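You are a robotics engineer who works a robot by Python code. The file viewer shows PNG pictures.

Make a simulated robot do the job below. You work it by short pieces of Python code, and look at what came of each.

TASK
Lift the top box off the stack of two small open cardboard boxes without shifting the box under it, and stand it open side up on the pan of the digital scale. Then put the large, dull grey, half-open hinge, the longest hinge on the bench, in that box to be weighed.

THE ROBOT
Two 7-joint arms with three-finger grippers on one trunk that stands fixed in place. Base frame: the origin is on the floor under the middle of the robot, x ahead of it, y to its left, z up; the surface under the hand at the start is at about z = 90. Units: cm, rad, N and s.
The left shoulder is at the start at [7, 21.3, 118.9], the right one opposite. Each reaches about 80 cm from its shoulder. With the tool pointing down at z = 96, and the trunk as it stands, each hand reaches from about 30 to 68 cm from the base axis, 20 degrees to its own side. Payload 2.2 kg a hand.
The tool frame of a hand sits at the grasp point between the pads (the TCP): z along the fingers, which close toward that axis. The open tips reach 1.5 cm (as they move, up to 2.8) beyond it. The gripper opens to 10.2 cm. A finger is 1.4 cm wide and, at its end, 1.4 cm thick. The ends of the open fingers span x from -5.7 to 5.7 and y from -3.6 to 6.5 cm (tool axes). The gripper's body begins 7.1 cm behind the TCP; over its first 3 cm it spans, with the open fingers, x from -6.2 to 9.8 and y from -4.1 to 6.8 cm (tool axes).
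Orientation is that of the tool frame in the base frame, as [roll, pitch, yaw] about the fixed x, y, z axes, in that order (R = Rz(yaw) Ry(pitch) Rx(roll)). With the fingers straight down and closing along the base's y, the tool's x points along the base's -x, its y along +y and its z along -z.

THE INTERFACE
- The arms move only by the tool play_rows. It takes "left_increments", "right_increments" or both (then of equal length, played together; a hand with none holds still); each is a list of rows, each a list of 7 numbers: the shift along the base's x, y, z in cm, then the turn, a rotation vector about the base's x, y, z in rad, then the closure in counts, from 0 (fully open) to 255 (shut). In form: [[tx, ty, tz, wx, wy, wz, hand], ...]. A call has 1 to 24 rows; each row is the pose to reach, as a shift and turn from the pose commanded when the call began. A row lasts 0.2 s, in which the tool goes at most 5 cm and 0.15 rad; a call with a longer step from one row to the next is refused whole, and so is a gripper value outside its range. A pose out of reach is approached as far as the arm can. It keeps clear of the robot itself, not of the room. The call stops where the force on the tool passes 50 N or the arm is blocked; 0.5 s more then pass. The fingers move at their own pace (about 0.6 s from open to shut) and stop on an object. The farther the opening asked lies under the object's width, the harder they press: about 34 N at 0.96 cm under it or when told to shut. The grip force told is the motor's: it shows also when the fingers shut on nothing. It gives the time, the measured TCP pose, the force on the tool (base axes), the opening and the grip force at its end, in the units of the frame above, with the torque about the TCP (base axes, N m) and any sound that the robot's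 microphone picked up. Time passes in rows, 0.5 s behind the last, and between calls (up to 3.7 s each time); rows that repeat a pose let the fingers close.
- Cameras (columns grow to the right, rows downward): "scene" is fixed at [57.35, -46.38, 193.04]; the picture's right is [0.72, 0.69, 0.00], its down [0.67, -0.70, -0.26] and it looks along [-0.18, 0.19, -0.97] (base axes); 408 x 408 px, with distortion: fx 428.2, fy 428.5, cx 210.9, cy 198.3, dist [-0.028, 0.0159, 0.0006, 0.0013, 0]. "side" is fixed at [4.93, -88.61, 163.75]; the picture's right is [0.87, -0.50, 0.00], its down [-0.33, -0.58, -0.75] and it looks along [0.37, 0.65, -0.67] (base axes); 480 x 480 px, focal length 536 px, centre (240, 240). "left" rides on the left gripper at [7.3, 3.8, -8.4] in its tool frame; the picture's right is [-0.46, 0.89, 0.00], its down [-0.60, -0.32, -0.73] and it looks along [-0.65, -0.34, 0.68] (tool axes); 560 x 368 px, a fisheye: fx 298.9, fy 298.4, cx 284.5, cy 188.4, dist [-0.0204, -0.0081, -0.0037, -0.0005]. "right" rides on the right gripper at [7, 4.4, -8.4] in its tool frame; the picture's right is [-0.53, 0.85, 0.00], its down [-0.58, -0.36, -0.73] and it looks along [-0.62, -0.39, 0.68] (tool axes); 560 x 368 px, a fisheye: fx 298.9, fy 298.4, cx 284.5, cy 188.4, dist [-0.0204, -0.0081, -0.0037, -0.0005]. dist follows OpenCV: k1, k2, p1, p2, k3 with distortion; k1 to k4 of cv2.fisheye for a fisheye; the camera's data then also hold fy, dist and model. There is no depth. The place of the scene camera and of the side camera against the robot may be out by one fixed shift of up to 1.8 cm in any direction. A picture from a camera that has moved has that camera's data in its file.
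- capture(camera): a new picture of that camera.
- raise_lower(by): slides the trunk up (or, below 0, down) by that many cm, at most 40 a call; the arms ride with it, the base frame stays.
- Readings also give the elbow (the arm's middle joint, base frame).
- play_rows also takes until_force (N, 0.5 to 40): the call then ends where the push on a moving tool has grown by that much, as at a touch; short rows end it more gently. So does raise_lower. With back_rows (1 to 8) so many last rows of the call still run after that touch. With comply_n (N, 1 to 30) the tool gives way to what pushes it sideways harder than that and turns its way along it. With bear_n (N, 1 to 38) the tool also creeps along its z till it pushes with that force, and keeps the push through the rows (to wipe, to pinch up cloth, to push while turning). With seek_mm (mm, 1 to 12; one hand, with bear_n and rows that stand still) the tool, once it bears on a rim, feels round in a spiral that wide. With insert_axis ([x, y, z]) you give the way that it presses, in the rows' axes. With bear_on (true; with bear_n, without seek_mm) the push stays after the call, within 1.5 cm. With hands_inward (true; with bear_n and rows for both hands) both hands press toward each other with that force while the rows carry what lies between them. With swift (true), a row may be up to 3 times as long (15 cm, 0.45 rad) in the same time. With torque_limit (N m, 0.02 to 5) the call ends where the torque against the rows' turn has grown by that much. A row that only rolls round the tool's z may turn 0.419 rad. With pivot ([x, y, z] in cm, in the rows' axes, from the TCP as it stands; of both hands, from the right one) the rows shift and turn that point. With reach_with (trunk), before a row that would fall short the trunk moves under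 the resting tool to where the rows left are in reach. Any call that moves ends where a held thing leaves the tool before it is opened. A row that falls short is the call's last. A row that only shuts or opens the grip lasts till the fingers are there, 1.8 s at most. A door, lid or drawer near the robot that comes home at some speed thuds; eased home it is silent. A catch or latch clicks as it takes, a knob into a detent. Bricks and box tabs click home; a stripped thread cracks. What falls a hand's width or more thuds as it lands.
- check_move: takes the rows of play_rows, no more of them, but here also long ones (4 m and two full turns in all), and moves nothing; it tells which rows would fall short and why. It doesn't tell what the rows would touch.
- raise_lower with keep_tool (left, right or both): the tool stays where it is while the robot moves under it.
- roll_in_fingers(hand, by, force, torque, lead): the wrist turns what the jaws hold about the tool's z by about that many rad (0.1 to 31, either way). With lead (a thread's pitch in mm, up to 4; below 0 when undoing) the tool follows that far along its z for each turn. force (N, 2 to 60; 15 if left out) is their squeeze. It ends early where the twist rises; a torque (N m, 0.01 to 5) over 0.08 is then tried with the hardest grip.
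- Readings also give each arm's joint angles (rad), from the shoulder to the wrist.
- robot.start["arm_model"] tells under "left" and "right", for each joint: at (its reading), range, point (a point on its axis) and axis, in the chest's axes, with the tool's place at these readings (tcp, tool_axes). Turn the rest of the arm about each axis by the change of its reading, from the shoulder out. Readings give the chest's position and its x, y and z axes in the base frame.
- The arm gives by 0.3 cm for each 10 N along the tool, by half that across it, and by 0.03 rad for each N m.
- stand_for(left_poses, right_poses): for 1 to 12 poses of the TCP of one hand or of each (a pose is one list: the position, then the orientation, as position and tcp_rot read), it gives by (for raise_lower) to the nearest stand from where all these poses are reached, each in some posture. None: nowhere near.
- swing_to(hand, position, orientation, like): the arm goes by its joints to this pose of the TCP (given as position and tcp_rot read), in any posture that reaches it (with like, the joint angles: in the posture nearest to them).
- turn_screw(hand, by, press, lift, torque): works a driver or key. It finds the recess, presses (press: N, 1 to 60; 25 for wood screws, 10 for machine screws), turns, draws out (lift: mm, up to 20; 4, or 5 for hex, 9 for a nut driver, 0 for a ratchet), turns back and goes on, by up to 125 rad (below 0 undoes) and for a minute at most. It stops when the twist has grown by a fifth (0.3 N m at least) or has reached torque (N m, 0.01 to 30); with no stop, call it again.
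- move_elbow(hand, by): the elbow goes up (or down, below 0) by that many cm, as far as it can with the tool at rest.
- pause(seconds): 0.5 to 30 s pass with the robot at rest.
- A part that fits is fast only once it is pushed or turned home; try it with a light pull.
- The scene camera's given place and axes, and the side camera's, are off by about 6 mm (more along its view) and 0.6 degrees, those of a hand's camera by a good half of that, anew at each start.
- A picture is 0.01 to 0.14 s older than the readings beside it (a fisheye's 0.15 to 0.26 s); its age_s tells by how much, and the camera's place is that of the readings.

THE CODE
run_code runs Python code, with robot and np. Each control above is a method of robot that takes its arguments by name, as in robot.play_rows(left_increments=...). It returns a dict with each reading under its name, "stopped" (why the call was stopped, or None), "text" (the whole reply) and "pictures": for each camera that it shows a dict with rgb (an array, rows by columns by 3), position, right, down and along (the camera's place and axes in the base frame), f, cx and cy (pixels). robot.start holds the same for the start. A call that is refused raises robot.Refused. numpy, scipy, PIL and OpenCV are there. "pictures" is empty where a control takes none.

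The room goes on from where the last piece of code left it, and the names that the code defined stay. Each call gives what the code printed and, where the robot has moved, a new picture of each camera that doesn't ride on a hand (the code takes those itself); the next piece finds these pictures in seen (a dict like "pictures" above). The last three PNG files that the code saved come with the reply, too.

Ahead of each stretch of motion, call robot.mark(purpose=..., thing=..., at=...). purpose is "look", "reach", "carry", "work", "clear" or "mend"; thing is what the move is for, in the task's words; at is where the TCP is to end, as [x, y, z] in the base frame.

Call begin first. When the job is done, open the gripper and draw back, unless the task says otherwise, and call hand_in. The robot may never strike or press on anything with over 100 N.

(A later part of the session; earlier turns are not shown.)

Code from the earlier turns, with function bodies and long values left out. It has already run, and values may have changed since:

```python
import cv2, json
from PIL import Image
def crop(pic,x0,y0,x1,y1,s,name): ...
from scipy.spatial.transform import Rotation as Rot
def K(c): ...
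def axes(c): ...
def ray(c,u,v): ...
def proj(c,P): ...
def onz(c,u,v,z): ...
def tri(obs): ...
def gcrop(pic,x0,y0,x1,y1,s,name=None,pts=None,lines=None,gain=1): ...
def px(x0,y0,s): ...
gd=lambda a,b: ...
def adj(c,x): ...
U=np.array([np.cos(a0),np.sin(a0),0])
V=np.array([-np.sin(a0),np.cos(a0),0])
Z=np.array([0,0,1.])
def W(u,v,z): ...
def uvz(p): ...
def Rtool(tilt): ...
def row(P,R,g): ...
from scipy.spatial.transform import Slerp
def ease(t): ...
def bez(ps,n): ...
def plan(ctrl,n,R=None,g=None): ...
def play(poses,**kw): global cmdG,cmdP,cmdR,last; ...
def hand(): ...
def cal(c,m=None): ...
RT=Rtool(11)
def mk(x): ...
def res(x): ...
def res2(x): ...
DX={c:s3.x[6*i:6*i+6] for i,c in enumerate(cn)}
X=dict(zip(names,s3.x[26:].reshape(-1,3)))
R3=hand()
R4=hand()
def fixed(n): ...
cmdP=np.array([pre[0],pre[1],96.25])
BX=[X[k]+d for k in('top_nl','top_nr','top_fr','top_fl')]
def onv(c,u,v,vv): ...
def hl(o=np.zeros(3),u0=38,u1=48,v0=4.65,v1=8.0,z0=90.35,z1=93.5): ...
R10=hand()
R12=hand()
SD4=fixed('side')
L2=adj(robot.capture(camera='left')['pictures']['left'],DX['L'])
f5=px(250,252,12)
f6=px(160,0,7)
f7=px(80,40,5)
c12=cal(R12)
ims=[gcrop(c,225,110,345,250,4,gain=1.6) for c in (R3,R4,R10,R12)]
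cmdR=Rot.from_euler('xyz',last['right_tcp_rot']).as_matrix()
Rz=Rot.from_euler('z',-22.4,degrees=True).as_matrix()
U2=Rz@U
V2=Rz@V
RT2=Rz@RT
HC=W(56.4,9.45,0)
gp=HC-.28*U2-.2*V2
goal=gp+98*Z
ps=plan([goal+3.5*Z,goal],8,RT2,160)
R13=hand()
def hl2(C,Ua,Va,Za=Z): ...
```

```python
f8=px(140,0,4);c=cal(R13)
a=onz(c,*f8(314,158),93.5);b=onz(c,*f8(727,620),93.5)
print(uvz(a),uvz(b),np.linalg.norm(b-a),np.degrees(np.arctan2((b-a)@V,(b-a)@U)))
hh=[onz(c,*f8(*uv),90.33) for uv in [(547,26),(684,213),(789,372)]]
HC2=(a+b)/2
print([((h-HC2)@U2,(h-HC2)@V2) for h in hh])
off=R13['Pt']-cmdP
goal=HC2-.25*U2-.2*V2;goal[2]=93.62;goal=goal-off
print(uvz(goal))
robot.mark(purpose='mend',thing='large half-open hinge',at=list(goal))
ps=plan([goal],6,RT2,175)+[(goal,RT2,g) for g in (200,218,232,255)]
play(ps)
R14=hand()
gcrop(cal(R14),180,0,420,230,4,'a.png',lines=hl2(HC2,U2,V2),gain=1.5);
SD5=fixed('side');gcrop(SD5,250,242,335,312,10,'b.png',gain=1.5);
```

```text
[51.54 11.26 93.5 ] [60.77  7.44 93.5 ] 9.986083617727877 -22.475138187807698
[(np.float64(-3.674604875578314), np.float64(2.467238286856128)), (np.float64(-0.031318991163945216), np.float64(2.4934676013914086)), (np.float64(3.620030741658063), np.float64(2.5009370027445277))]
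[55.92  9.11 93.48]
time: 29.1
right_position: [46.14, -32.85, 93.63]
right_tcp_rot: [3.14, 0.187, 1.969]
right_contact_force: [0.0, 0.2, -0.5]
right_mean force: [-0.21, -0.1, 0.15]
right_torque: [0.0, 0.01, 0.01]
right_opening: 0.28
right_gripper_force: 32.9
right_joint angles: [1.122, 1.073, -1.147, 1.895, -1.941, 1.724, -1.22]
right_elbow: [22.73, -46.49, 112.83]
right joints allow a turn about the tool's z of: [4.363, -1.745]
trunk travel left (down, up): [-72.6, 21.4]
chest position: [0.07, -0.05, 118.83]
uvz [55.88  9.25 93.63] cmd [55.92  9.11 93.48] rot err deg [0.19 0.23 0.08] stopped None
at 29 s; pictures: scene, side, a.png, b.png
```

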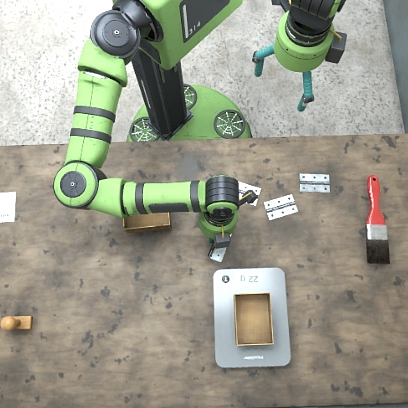

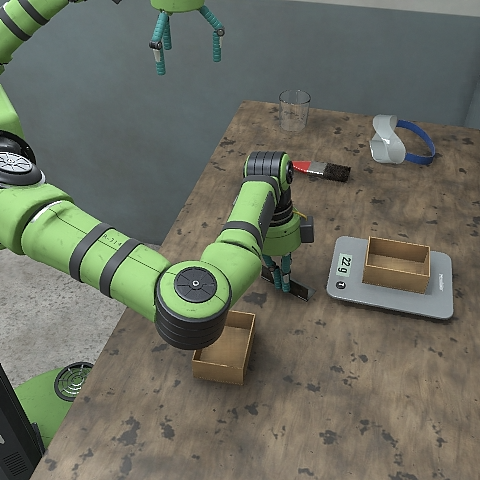

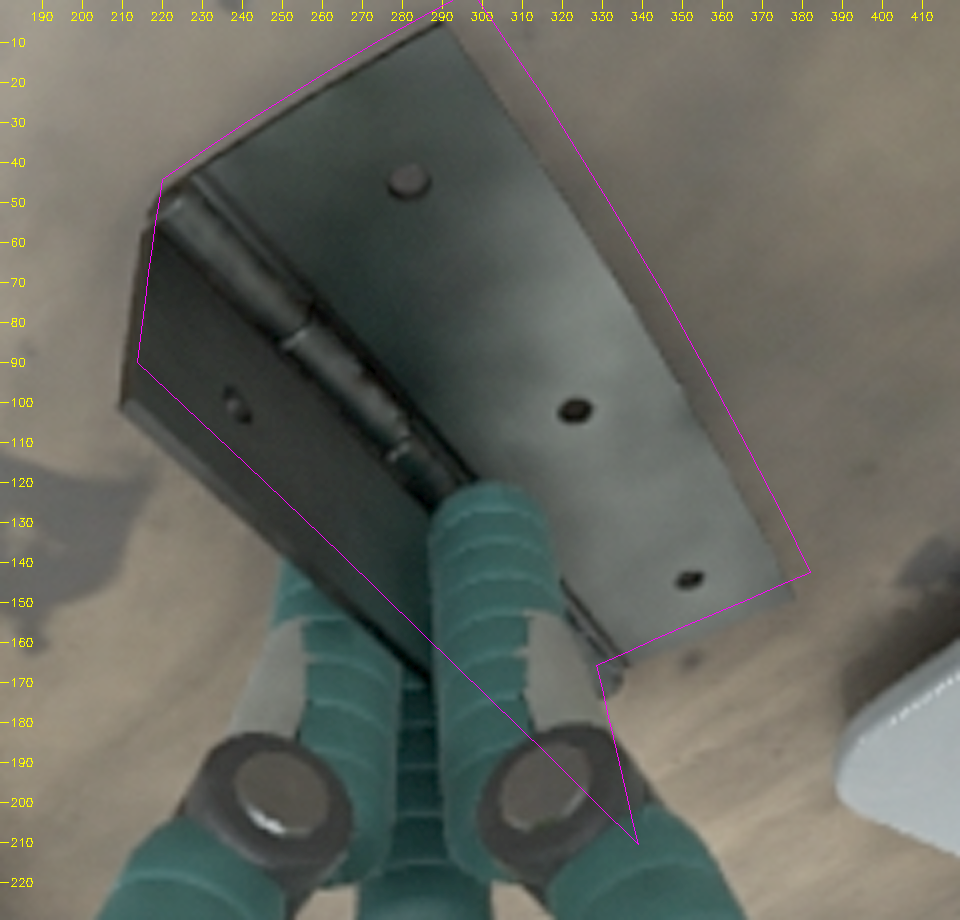

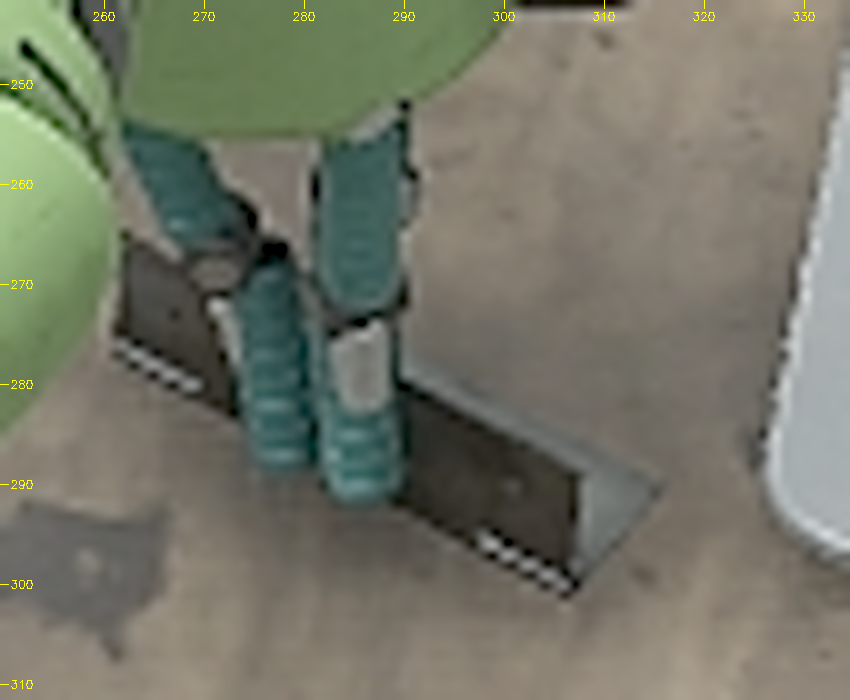

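```python
hgP2=R14['Pt'].copy();hgR2=R14['Rt'].copy()
robot.mark(purpose='mend',thing='large half-open hinge',at=list(cmdP+1.5*Z))
play(plan([cmdP+1.5*Z],4))
R15=hand()
last=robot.pause(seconds=2.0);print(last['right_opening'],last['right_gripper_force'],last.get('right_mean force'),last['stopped'])
R16=hand()
ims=[gcrop(c,195,0,395,200,3,gain=1.5) for c in (R14,R15,R16)]
Image.fromarray(np.hstack(ims)).save('a.png')
def track(A,B,pts,w=7,s=14):
    ga=cv2.cvtColor(A['rgb'],cv2.COLOR_RGB2GRAY);gb=cv2.cvtColor(B['rgb'],cv2.COLOR_RGB2GRAY);out=[]
    for x,y in pts:
        t=cv2.resize(ga[y-w:y+w+1,x-w:x+w+1],None,fx=4,fy=4,interpolation=cv2.INTER_CUBIC)
        r=cv2.resize(gb[y-w-s:y+w+s+1,x-w-s:x+w+s+1],None,fx=4,fy=4,interpolation=cv2.INTER_CUBIC)
        m=cv2.matchTemplate(r,t,cv2.TM_CCOEFF_NORMED);_,mv,_,l=cv2.minMaxLoc(m);out.append((l[0]/4-s,l[1]/4-s,round(mv,2)))
    return out
HP=[(282,45),(323,102),(352,144),(239,101)]
print(track(R14,R15,HP));print(track(R14,R16,HP))
```

```text
time: 30.4
right_position: [46.25, -33.06, 95.1]
right_tcp_rot: [3.14, 0.187, 1.967]
right_contact_force: [-0.9, 0.2, -0.4]
right_torque: [-0.02, 0.02, -0.01]
right_opening: 0.28
right_gripper_force: 33.0
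right_joint angles: [1.148, 1.073, -1.131, 1.897, -1.916, 1.758, -1.225]
right_elbow: [22.37, -46.55, 112.97]
right joints allow a turn about the tool's z of: [4.363, -1.745]
trunk travel left (down, up): [-72.6, 21.4]
chest position: [0.07, -0.06, 118.83]
uvz [56.1   9.18 95.1 ] cmd [55.92  9.11 94.98] rot err deg [ 0.19  0.23 -0.03] stopped None
0.28 33.1 [-0.07, 0.02, -0.85] None
[(3.0, -5.0, 0.6), (0.0, 0.0, 1.0), (0.0, 0.25, 0.97), (0.0, 0.0, 0.96)]
[(3.0, -5.0, 0.59), (0.0, 0.0, 1.0), (0.0, 0.25, 0.97), (0.0, 0.0, 0.96)]
at 32 s; pictures: scene, side, a.png
```

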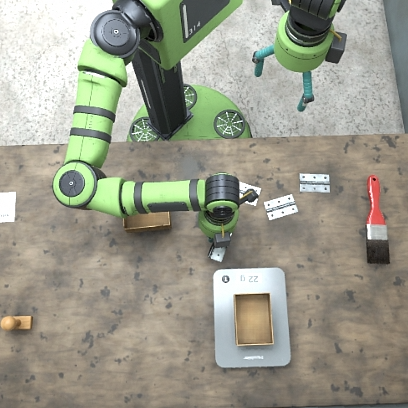

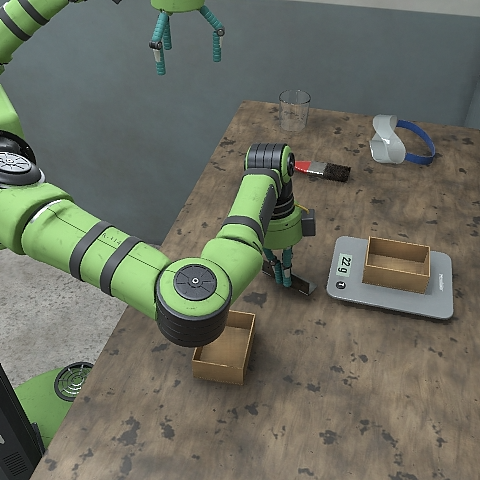

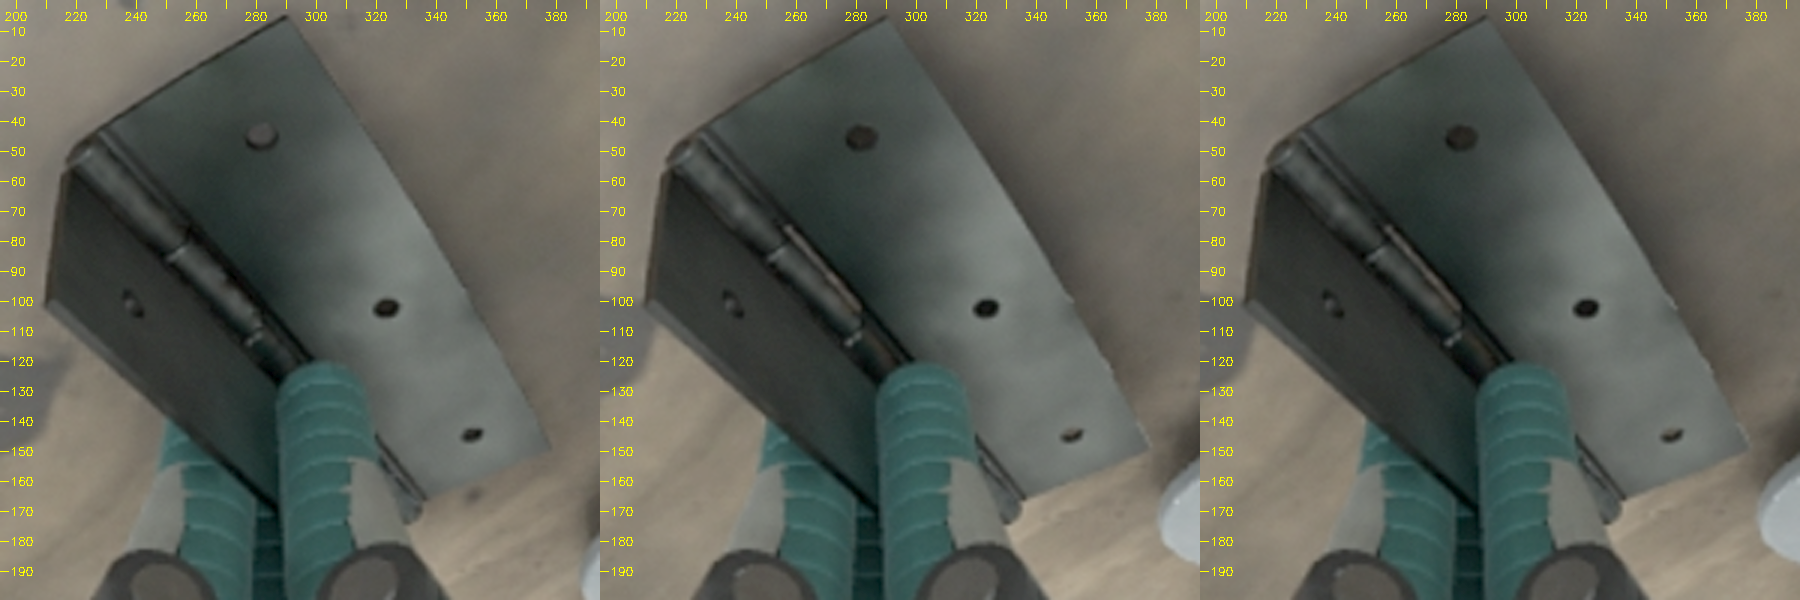

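```python
goal=W(75.05,15.55,101.15)
robot.mark(purpose='carry',thing='large half-open hinge',at=list(W(75.05,15.7,95.8)))
ps=plan([cmdP+W(0,2,6),W(58,16,103),goal+W(-5,0,1.2),goal],22,RT)
sl=Slerp([0,1],Rot.from_matrix([cmdR,RT]))
ps=[(p,sl(ease(min(1,(i+1)/15))).as_matrix(),255) for i,(p,_,_) in enumerate(ps)]
print(np.array([uvz(p[0]) for p in ps])[::2])
t=robot.check_move(right_increments=[row(*p) for p in ps])['text'];print(t)
if 'every row' in t:
    play(ps)
    R17=hand();print(track(R16,R17,HP))
    gcrop(cal(R17),180,0,460,200,4,'a.png',pts=BX,gain=1.3);
    SD6=fixed('side');SC6=fixed('scene')
    gcrop(SD6,350,215,445,300,10,'b.png');
    gcrop(SC6,225,285,285,355,12,'c.png');
```

```text
[[ 55.92   9.15  95.1 ]
 [ 55.95   9.51  96.03]
 [ 56.2   10.38  97.72]
 [ 57.2   11.84  99.7 ]
 [ 59.52  13.45 101.2 ]
 [ 62.75  14.58 101.91]
 [ 66.19  15.2  102.08]
 [ 69.4   15.47 101.95]
 [ 72.06  15.55 101.68]
 [ 73.95  15.55 101.38]
 [ 74.93  15.55 101.18]]
every row is in reach
time: 37.1
right_position: [64.28, -41.89, 101.4]
right_tcp_rot: [-3.141, 0.194, 2.359]
right_contact_force: [-1.1, 0.4, -1.0]
right_torque: [-0.02, 0.02, -0.01]
right_opening: 0.28
right_gripper_force: 33.6
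right_joint angles: [1.524, 0.581, -1.189, 0.592, -2.025, 1.592, -2.393]
right_elbow: [33.85, -35.56, 118.62]
right joints allow a turn about the tool's z of: [5.411, -0.524]
trunk travel left (down, up): [-72.6, 21.4]
chest position: [0.09, -0.04, 118.83]
uvz [ 75.11  15.64 101.4 ] cmd [ 75.05  15.55 101.15] rot err deg [-0.03 -0.12  0.  ] stopped None
[(-14.0, 10.25, 0.65), (0.25, 0.75, 0.88), (0.0, 0.5, 0.8), (0.25, 0.0, 0.86)]
at 37 s; pictures: scene, side, a.png, b.png, c.png
```

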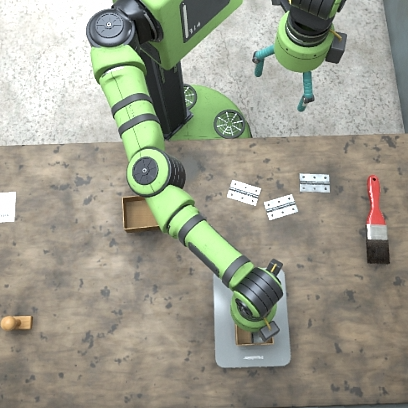

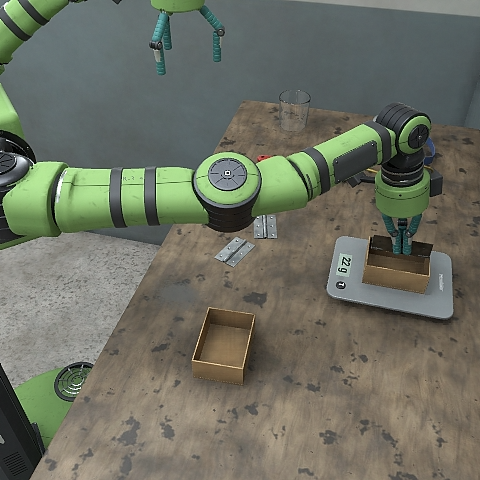

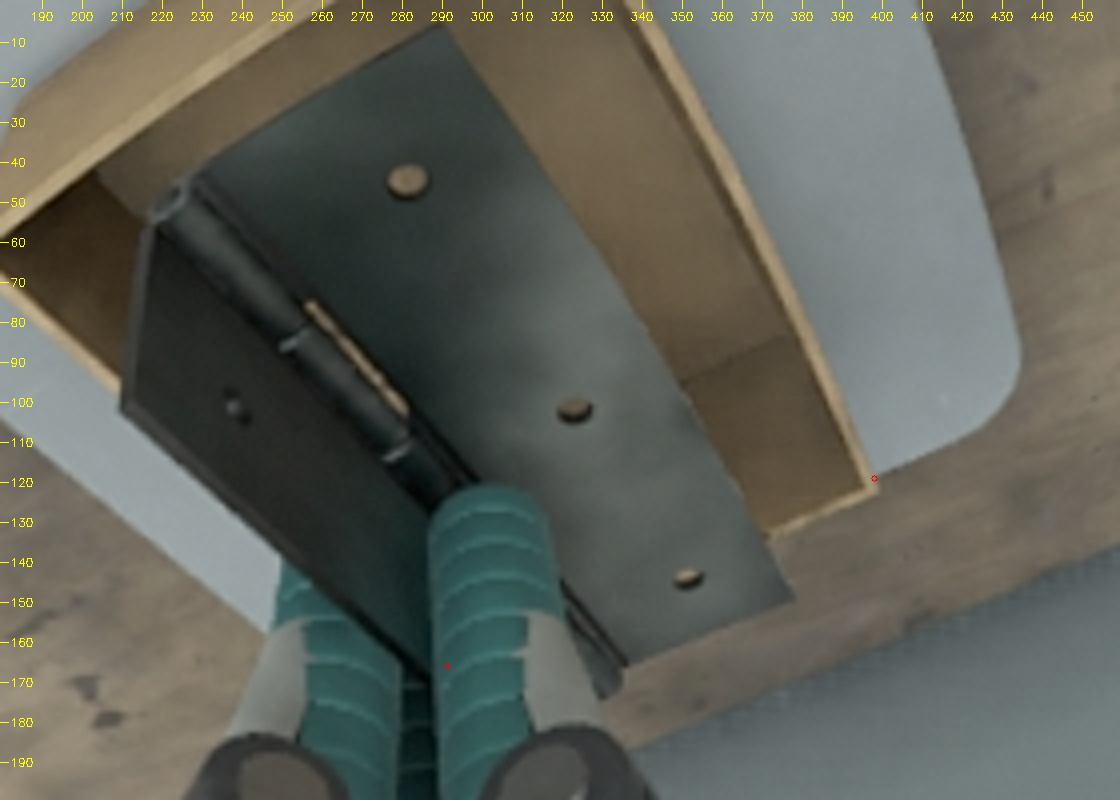

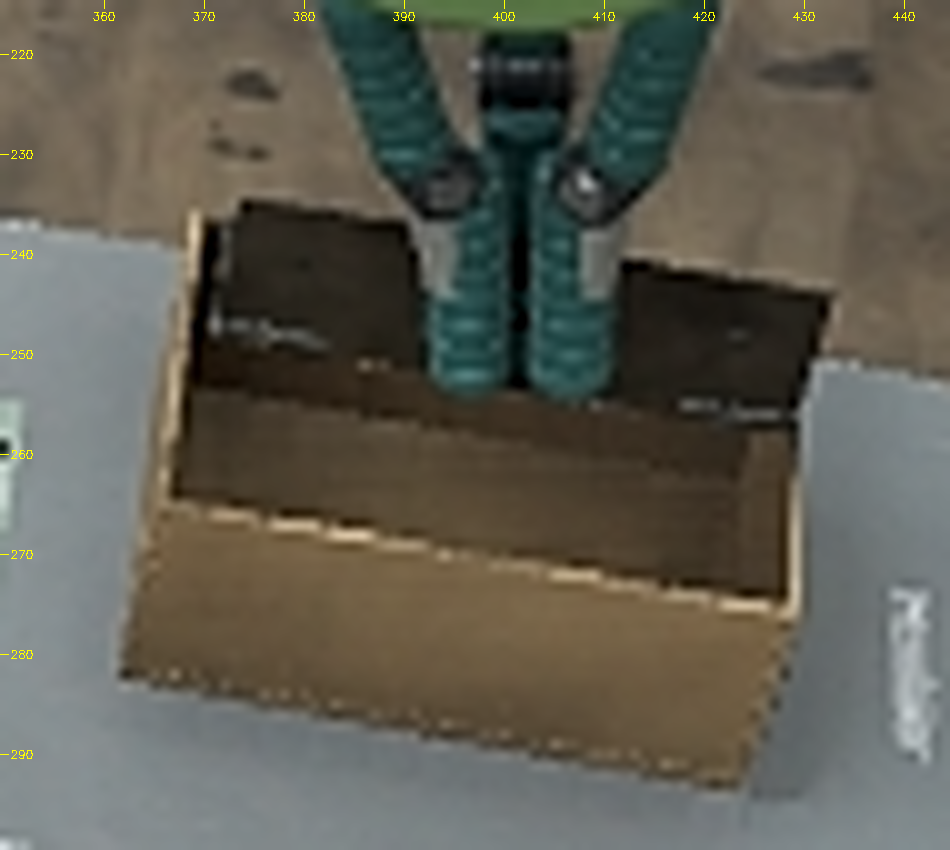

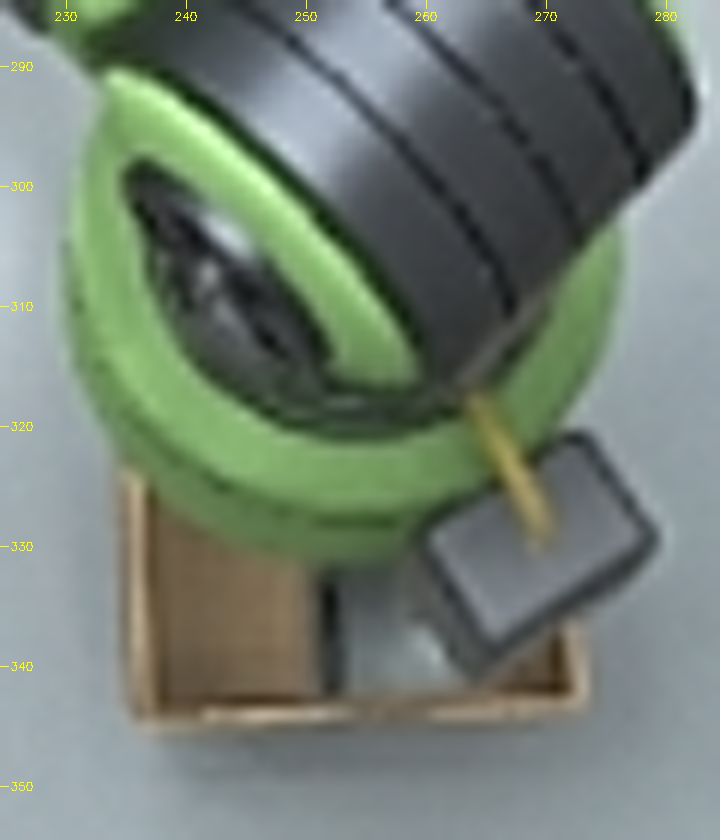

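```python
f9=px(180,0,4);fa=px(350,215,10);fb=px(225,285,12);c=cal(R17)
zt=R17['Pt'][2]-0.13;zf=zt-3.17;zr=96.4
print('hand hinge',[uvz(onz(c,*f9(*uv),z)) for uv,z in [((124,405),zt),((198,170),zf),((441,24),zf),((794,598),zf),((627,664),zf),((407,181),zf),((575,410),zf),((689,579),zf)]])
print('hand box',[uvz(onz(c,*f9(*uv),zr)) for uv in [(5,236),(95,167),(330,8),(862,485),(767,533),(626,2),(0,266)]])
print('side hinge',[uvz(onv(SD6,*fa(*uv),15.8)) for uv in [(238,199),(836,291)]])
print('side box',[uvz(onz(SD6,*fa(*uv),zr)) for uv in [(166,501),(795,608),(196,219),(795,318)]])
print('scene',[uvz(onz(SC6,*fb(*uv),z)) for uv,z in [((400,692),zf),((400,714),zr),((330,694),zt),((400,106),zr)]])
```

```text
hand hinge [array([ 70.41,  15.54, 101.27]), array([70.33, 16.2 , 98.1 ]), array([70.36, 18.95, 98.1 ]), array([80.55, 18.96, 98.1 ]), array([80.43, 16.22, 98.1 ]), array([71.68, 17.76, 98.1 ]), array([75.43, 17.76, 98.1 ]), array([79.17, 17.76, 98.1 ])]
hand box [array([70.21, 13.29, 96.4 ]), array([70.21, 14.72, 96.4 ]), array([70.2 , 17.93, 96.4 ]), array([80.82, 20.63, 96.4 ]), array([80.97, 18.9 , 96.4 ]), array([71.82, 20.63, 96.4 ]), array([70.48, 12.94, 96.4 ])]
side hinge [array([ 70.29,  15.8 , 101.28]), array([ 80.33,  15.8 , 101.46])]
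side box [array([70.04, 13.1 , 96.4 ]), array([80.81, 13.24, 96.4 ]), array([69.91, 20.88, 96.4 ]), array([80.77, 20.94, 96.4 ])]
scene [array([80.26, 17.54, 98.1 ]), array([80.74, 17.68, 96.4 ]), array([ 80.05,  16.01, 101.27]), array([70.01, 18.31, 96.4 ])]
at 37 s; pictures: none, as the robot has not moved
```

```python
pre=cmdP+0.08*U
robot.mark(purpose='carry',thing='large half-open hinge',at=list(pre-5.7*Z))
play([(pre-Z*h,cmdR,255) for h in (.3,.7,1.05,1.35,1.65,2.05,2.55,3.05,3.55,4.05,4.55,4.95,5.25,5.45,5.6,5.72,5.84,5.96,6.08,6.2)],until_force=2.2)
R18=hand()
gcrop(cal(R18),0,0,560,368,2,'a.png',gain=1.3);
gcrop(fixed('side'),310,190,470,330,5,'b.png',pts=BX);
```

```text
time: 41.1
right_position: [64.27, -42.03, 95.8]
right_tcp_rot: [-3.141, 0.194, 2.359]
right_contact_force: [1.0, 0.2, 0.0]
right_torque: [0.02, 0.02, 0.0]
right_opening: 0.28
right_gripper_force: 33.0
right_joint angles: [1.426, 0.579, -1.196, 0.585, -2.016, 1.489, -2.384]
right_elbow: [33.4, -35.56, 115.8]
right joints allow a turn about the tool's z of: [5.411, -0.524]
trunk travel left (down, up): [-72.6, 21.4]
chest position: [0.06, -0.04, 118.83]
stopped in row 17 (right hand): the force on the tool changed by as much as was asked; the commanded pose now lies on the row's line, as far along as the tool got
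uvz [75.21 15.53 95.8 ] cmd [75.21 15.53 95.8 ] rot err deg [-0.03 -0.12  0.  ] stopped stopped in row 17 (right hand): the force on the tool changed by as much as was asked; the commanded pose now lies on the row's line, as far along as the tool got
at 41 s; pictures: scene, side, a.png, b.png
```

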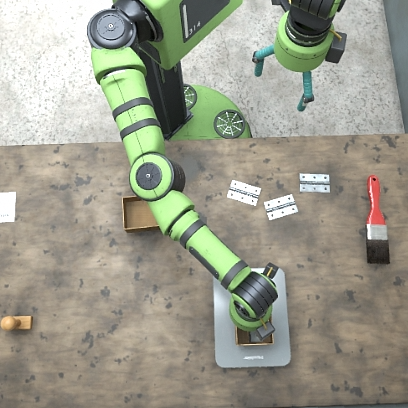

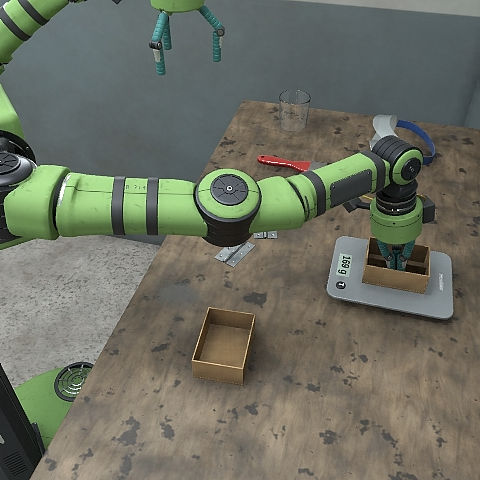

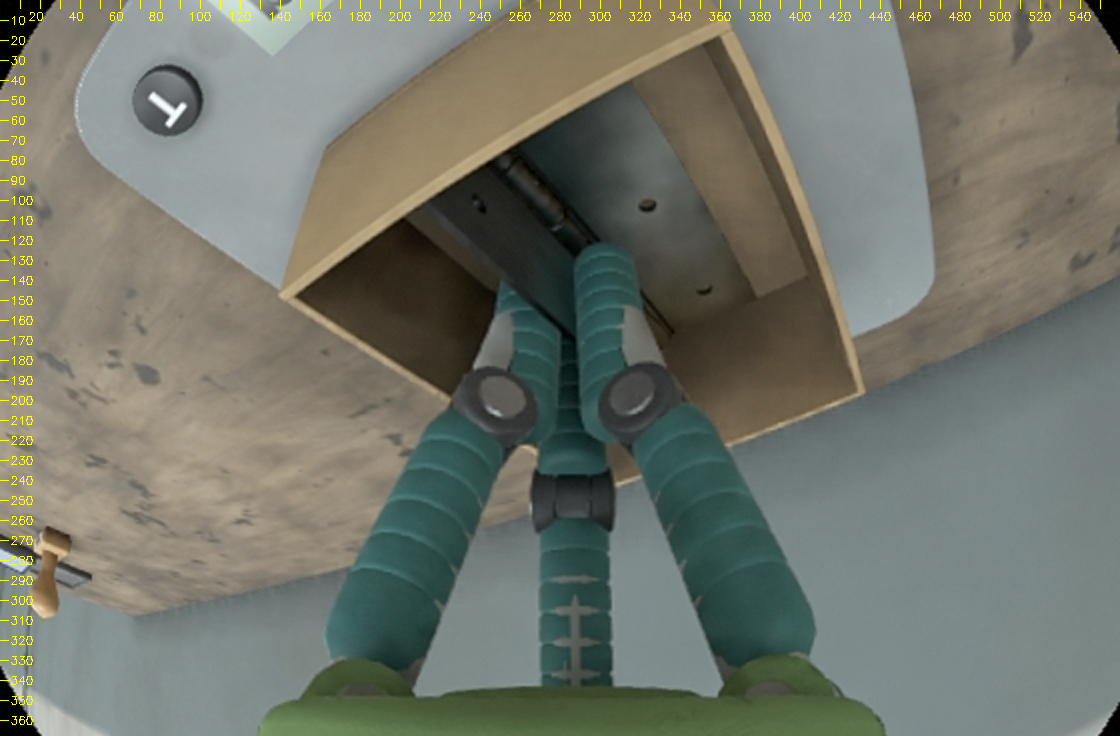

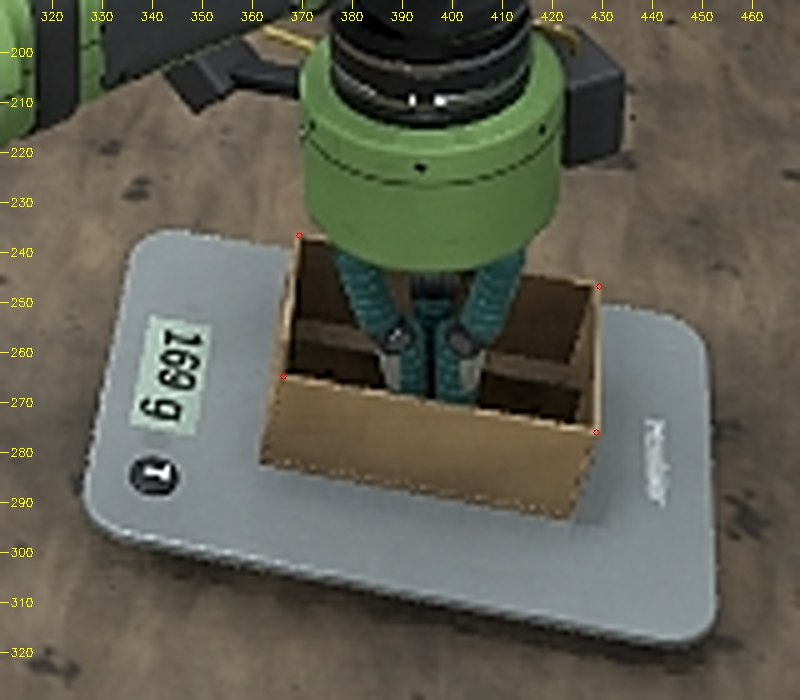

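```python
goal=W(62,9,113)
robot.mark(purpose='clear',thing='large half-open hinge',at=list(goal))
ps=[(cmdP,cmdR,222),(cmdP,cmdR,200)]
cmdG=200
q=plan([cmdP+9*Z,cmdP+12*Z,cmdP+15*Z,goal],13)
q=[(p,R,float(np.interp(p[2],[102,112],[200,0]))) for p,R,g in q]
ps+=q
print(np.array([[*uvz(p[0]),p[2]] for p in ps]))
t=robot.check_move(right_increments=[row(*p) for p in ps])['text'];print(t)
if 'every row' in t:
    play(ps)
    R19=hand()
    gcrop(cal(R19),0,0,560,368,2,'a.png',gain=1.2);
    SD7=fixed('side');SC7=fixed('scene')
    gcrop(SD7,170,170,470,395,4,'b.png',pts=[X[k] for k in ('bot_nl','bot_fl','h2_a','h2_c','h3_a','h3_c','tare')]);
    gcrop(SC7,200,255,305,375,7,'c.png');
```

```text
[[ 75.21  15.53  95.8  222.  ]
 [ 75.21  15.53  95.8  200.  ]
 [ 75.21  15.53  96.19 200.  ]
 [ 75.21  15.53  97.35 200.  ]
 [ 75.2   15.53  99.21 200.  ]
 [ 75.19  15.52 101.65 200.  ]
 [ 75.05  15.45 104.53 149.31]
 [ 74.29  15.08 107.57  88.67]
 [ 72.23  14.06 109.83  43.37]
 [ 69.64  12.78 111.12  17.55]
 [ 67.15  11.55 111.92   1.68]
 [ 65.01  10.49 112.43   0.  ]
 [ 63.37   9.68 112.76   0.  ]
 [ 62.35   9.17 112.94   0.  ]
 [ 62.     9.   113.     0.  ]]
every row is in reach
time: 45.1
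right_position: [50.4, -37.4, 112.84]
right_tcp_rot: [3.138, 0.196, 2.357]
right_contact_force: [0.3, -0.2, 1.0]
right_torque: [0.04, 0.0, 0.0]
right_opening: 9.9
right_gripper_force: 0.1
right_joint angles: [1.81, 1.044, -1.407, 1.576, -1.641, 1.887, -1.861]
right_elbow: [24.08, -45.74, 123.43]
right joints allow a turn about the tool's z of: [4.887, -1.047]
trunk travel left (down, up): [-72.6, 21.4]
chest position: [0.06, -0.05, 118.81]
uvz [ 62.11   9.03 112.84] cmd [ 62.   9. 113.] rot err deg [ 0.2  -0.23 -0.06] stopped None
at 45 s; pictures: scene, side, a.png, b.png, c.png
```

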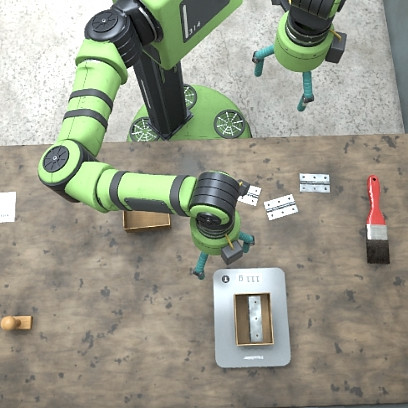

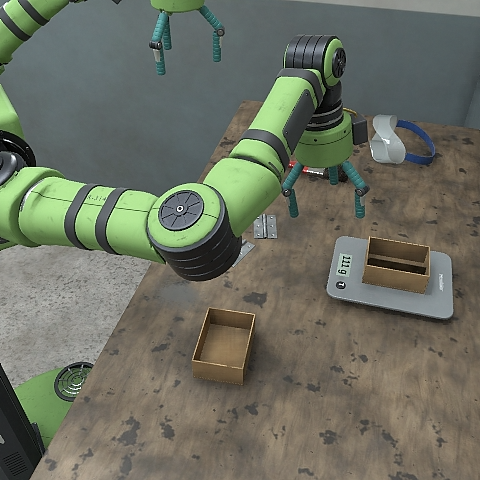

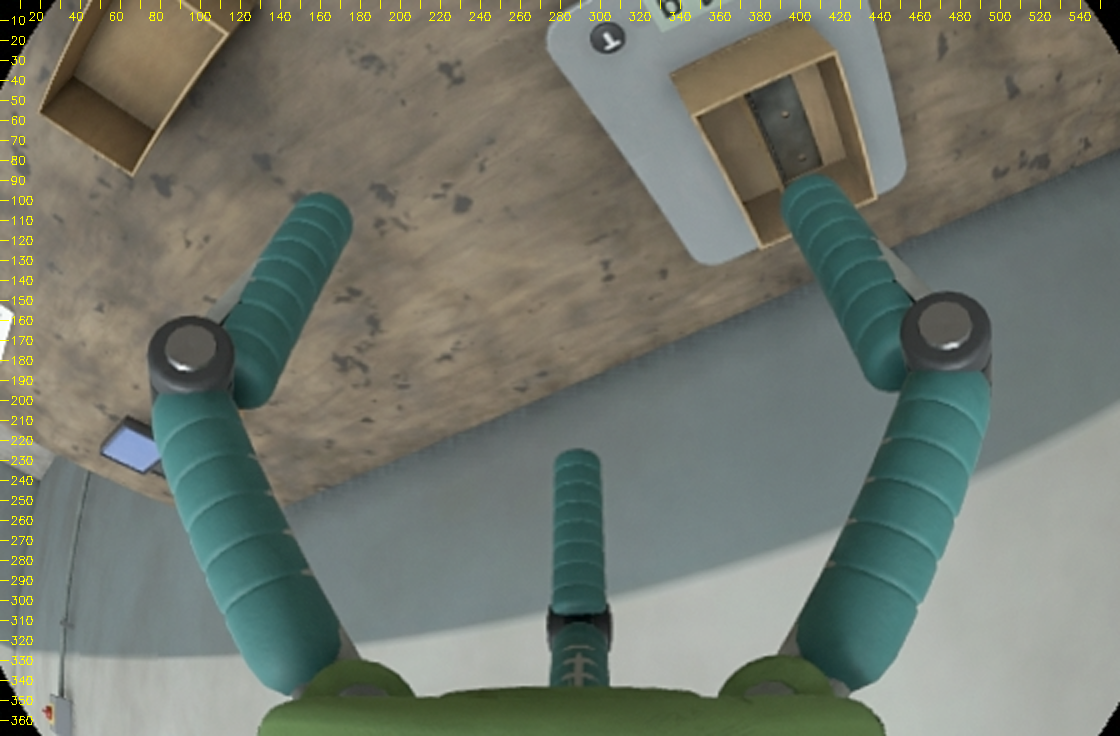

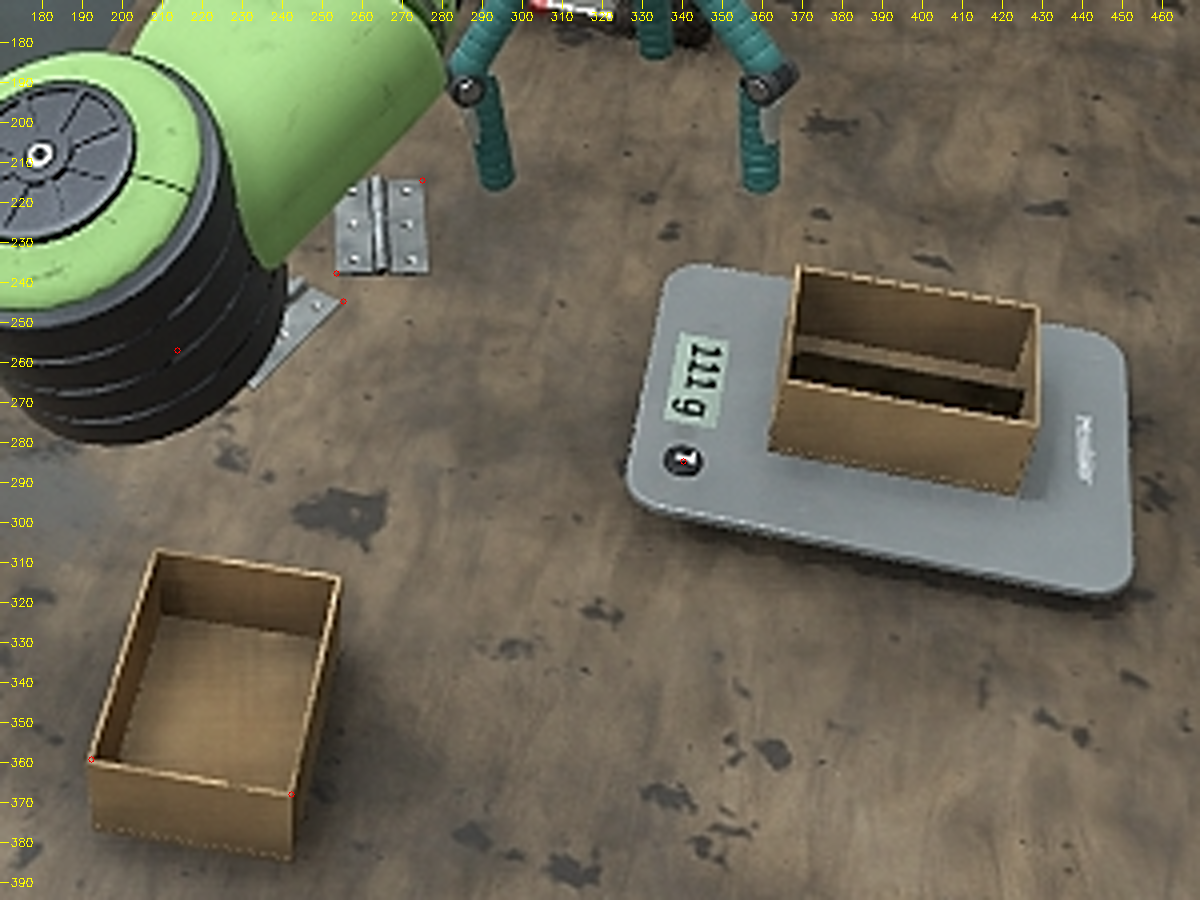

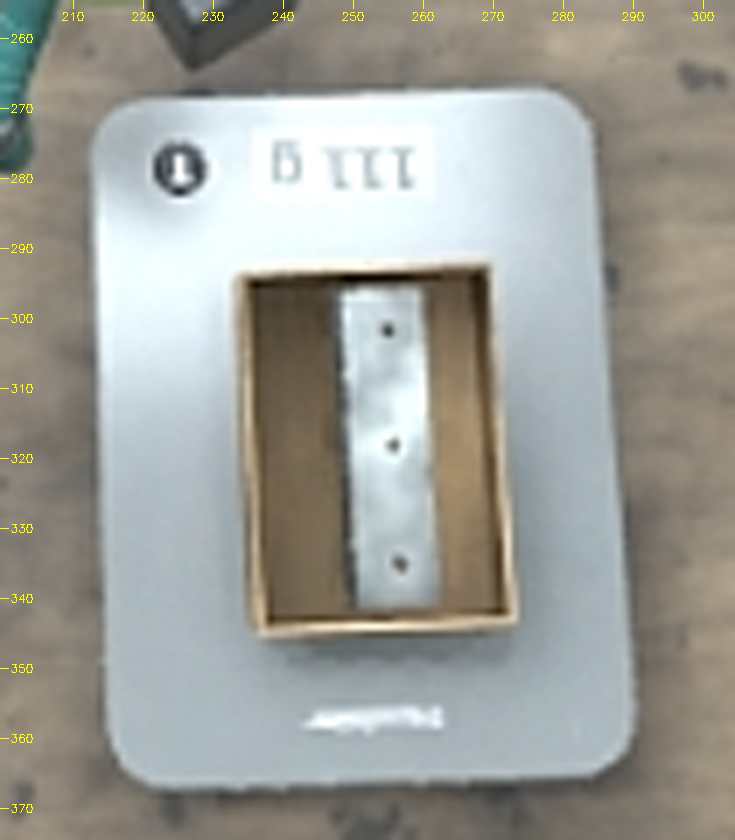

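Request:
hand_in()

```text
Handed in.
```

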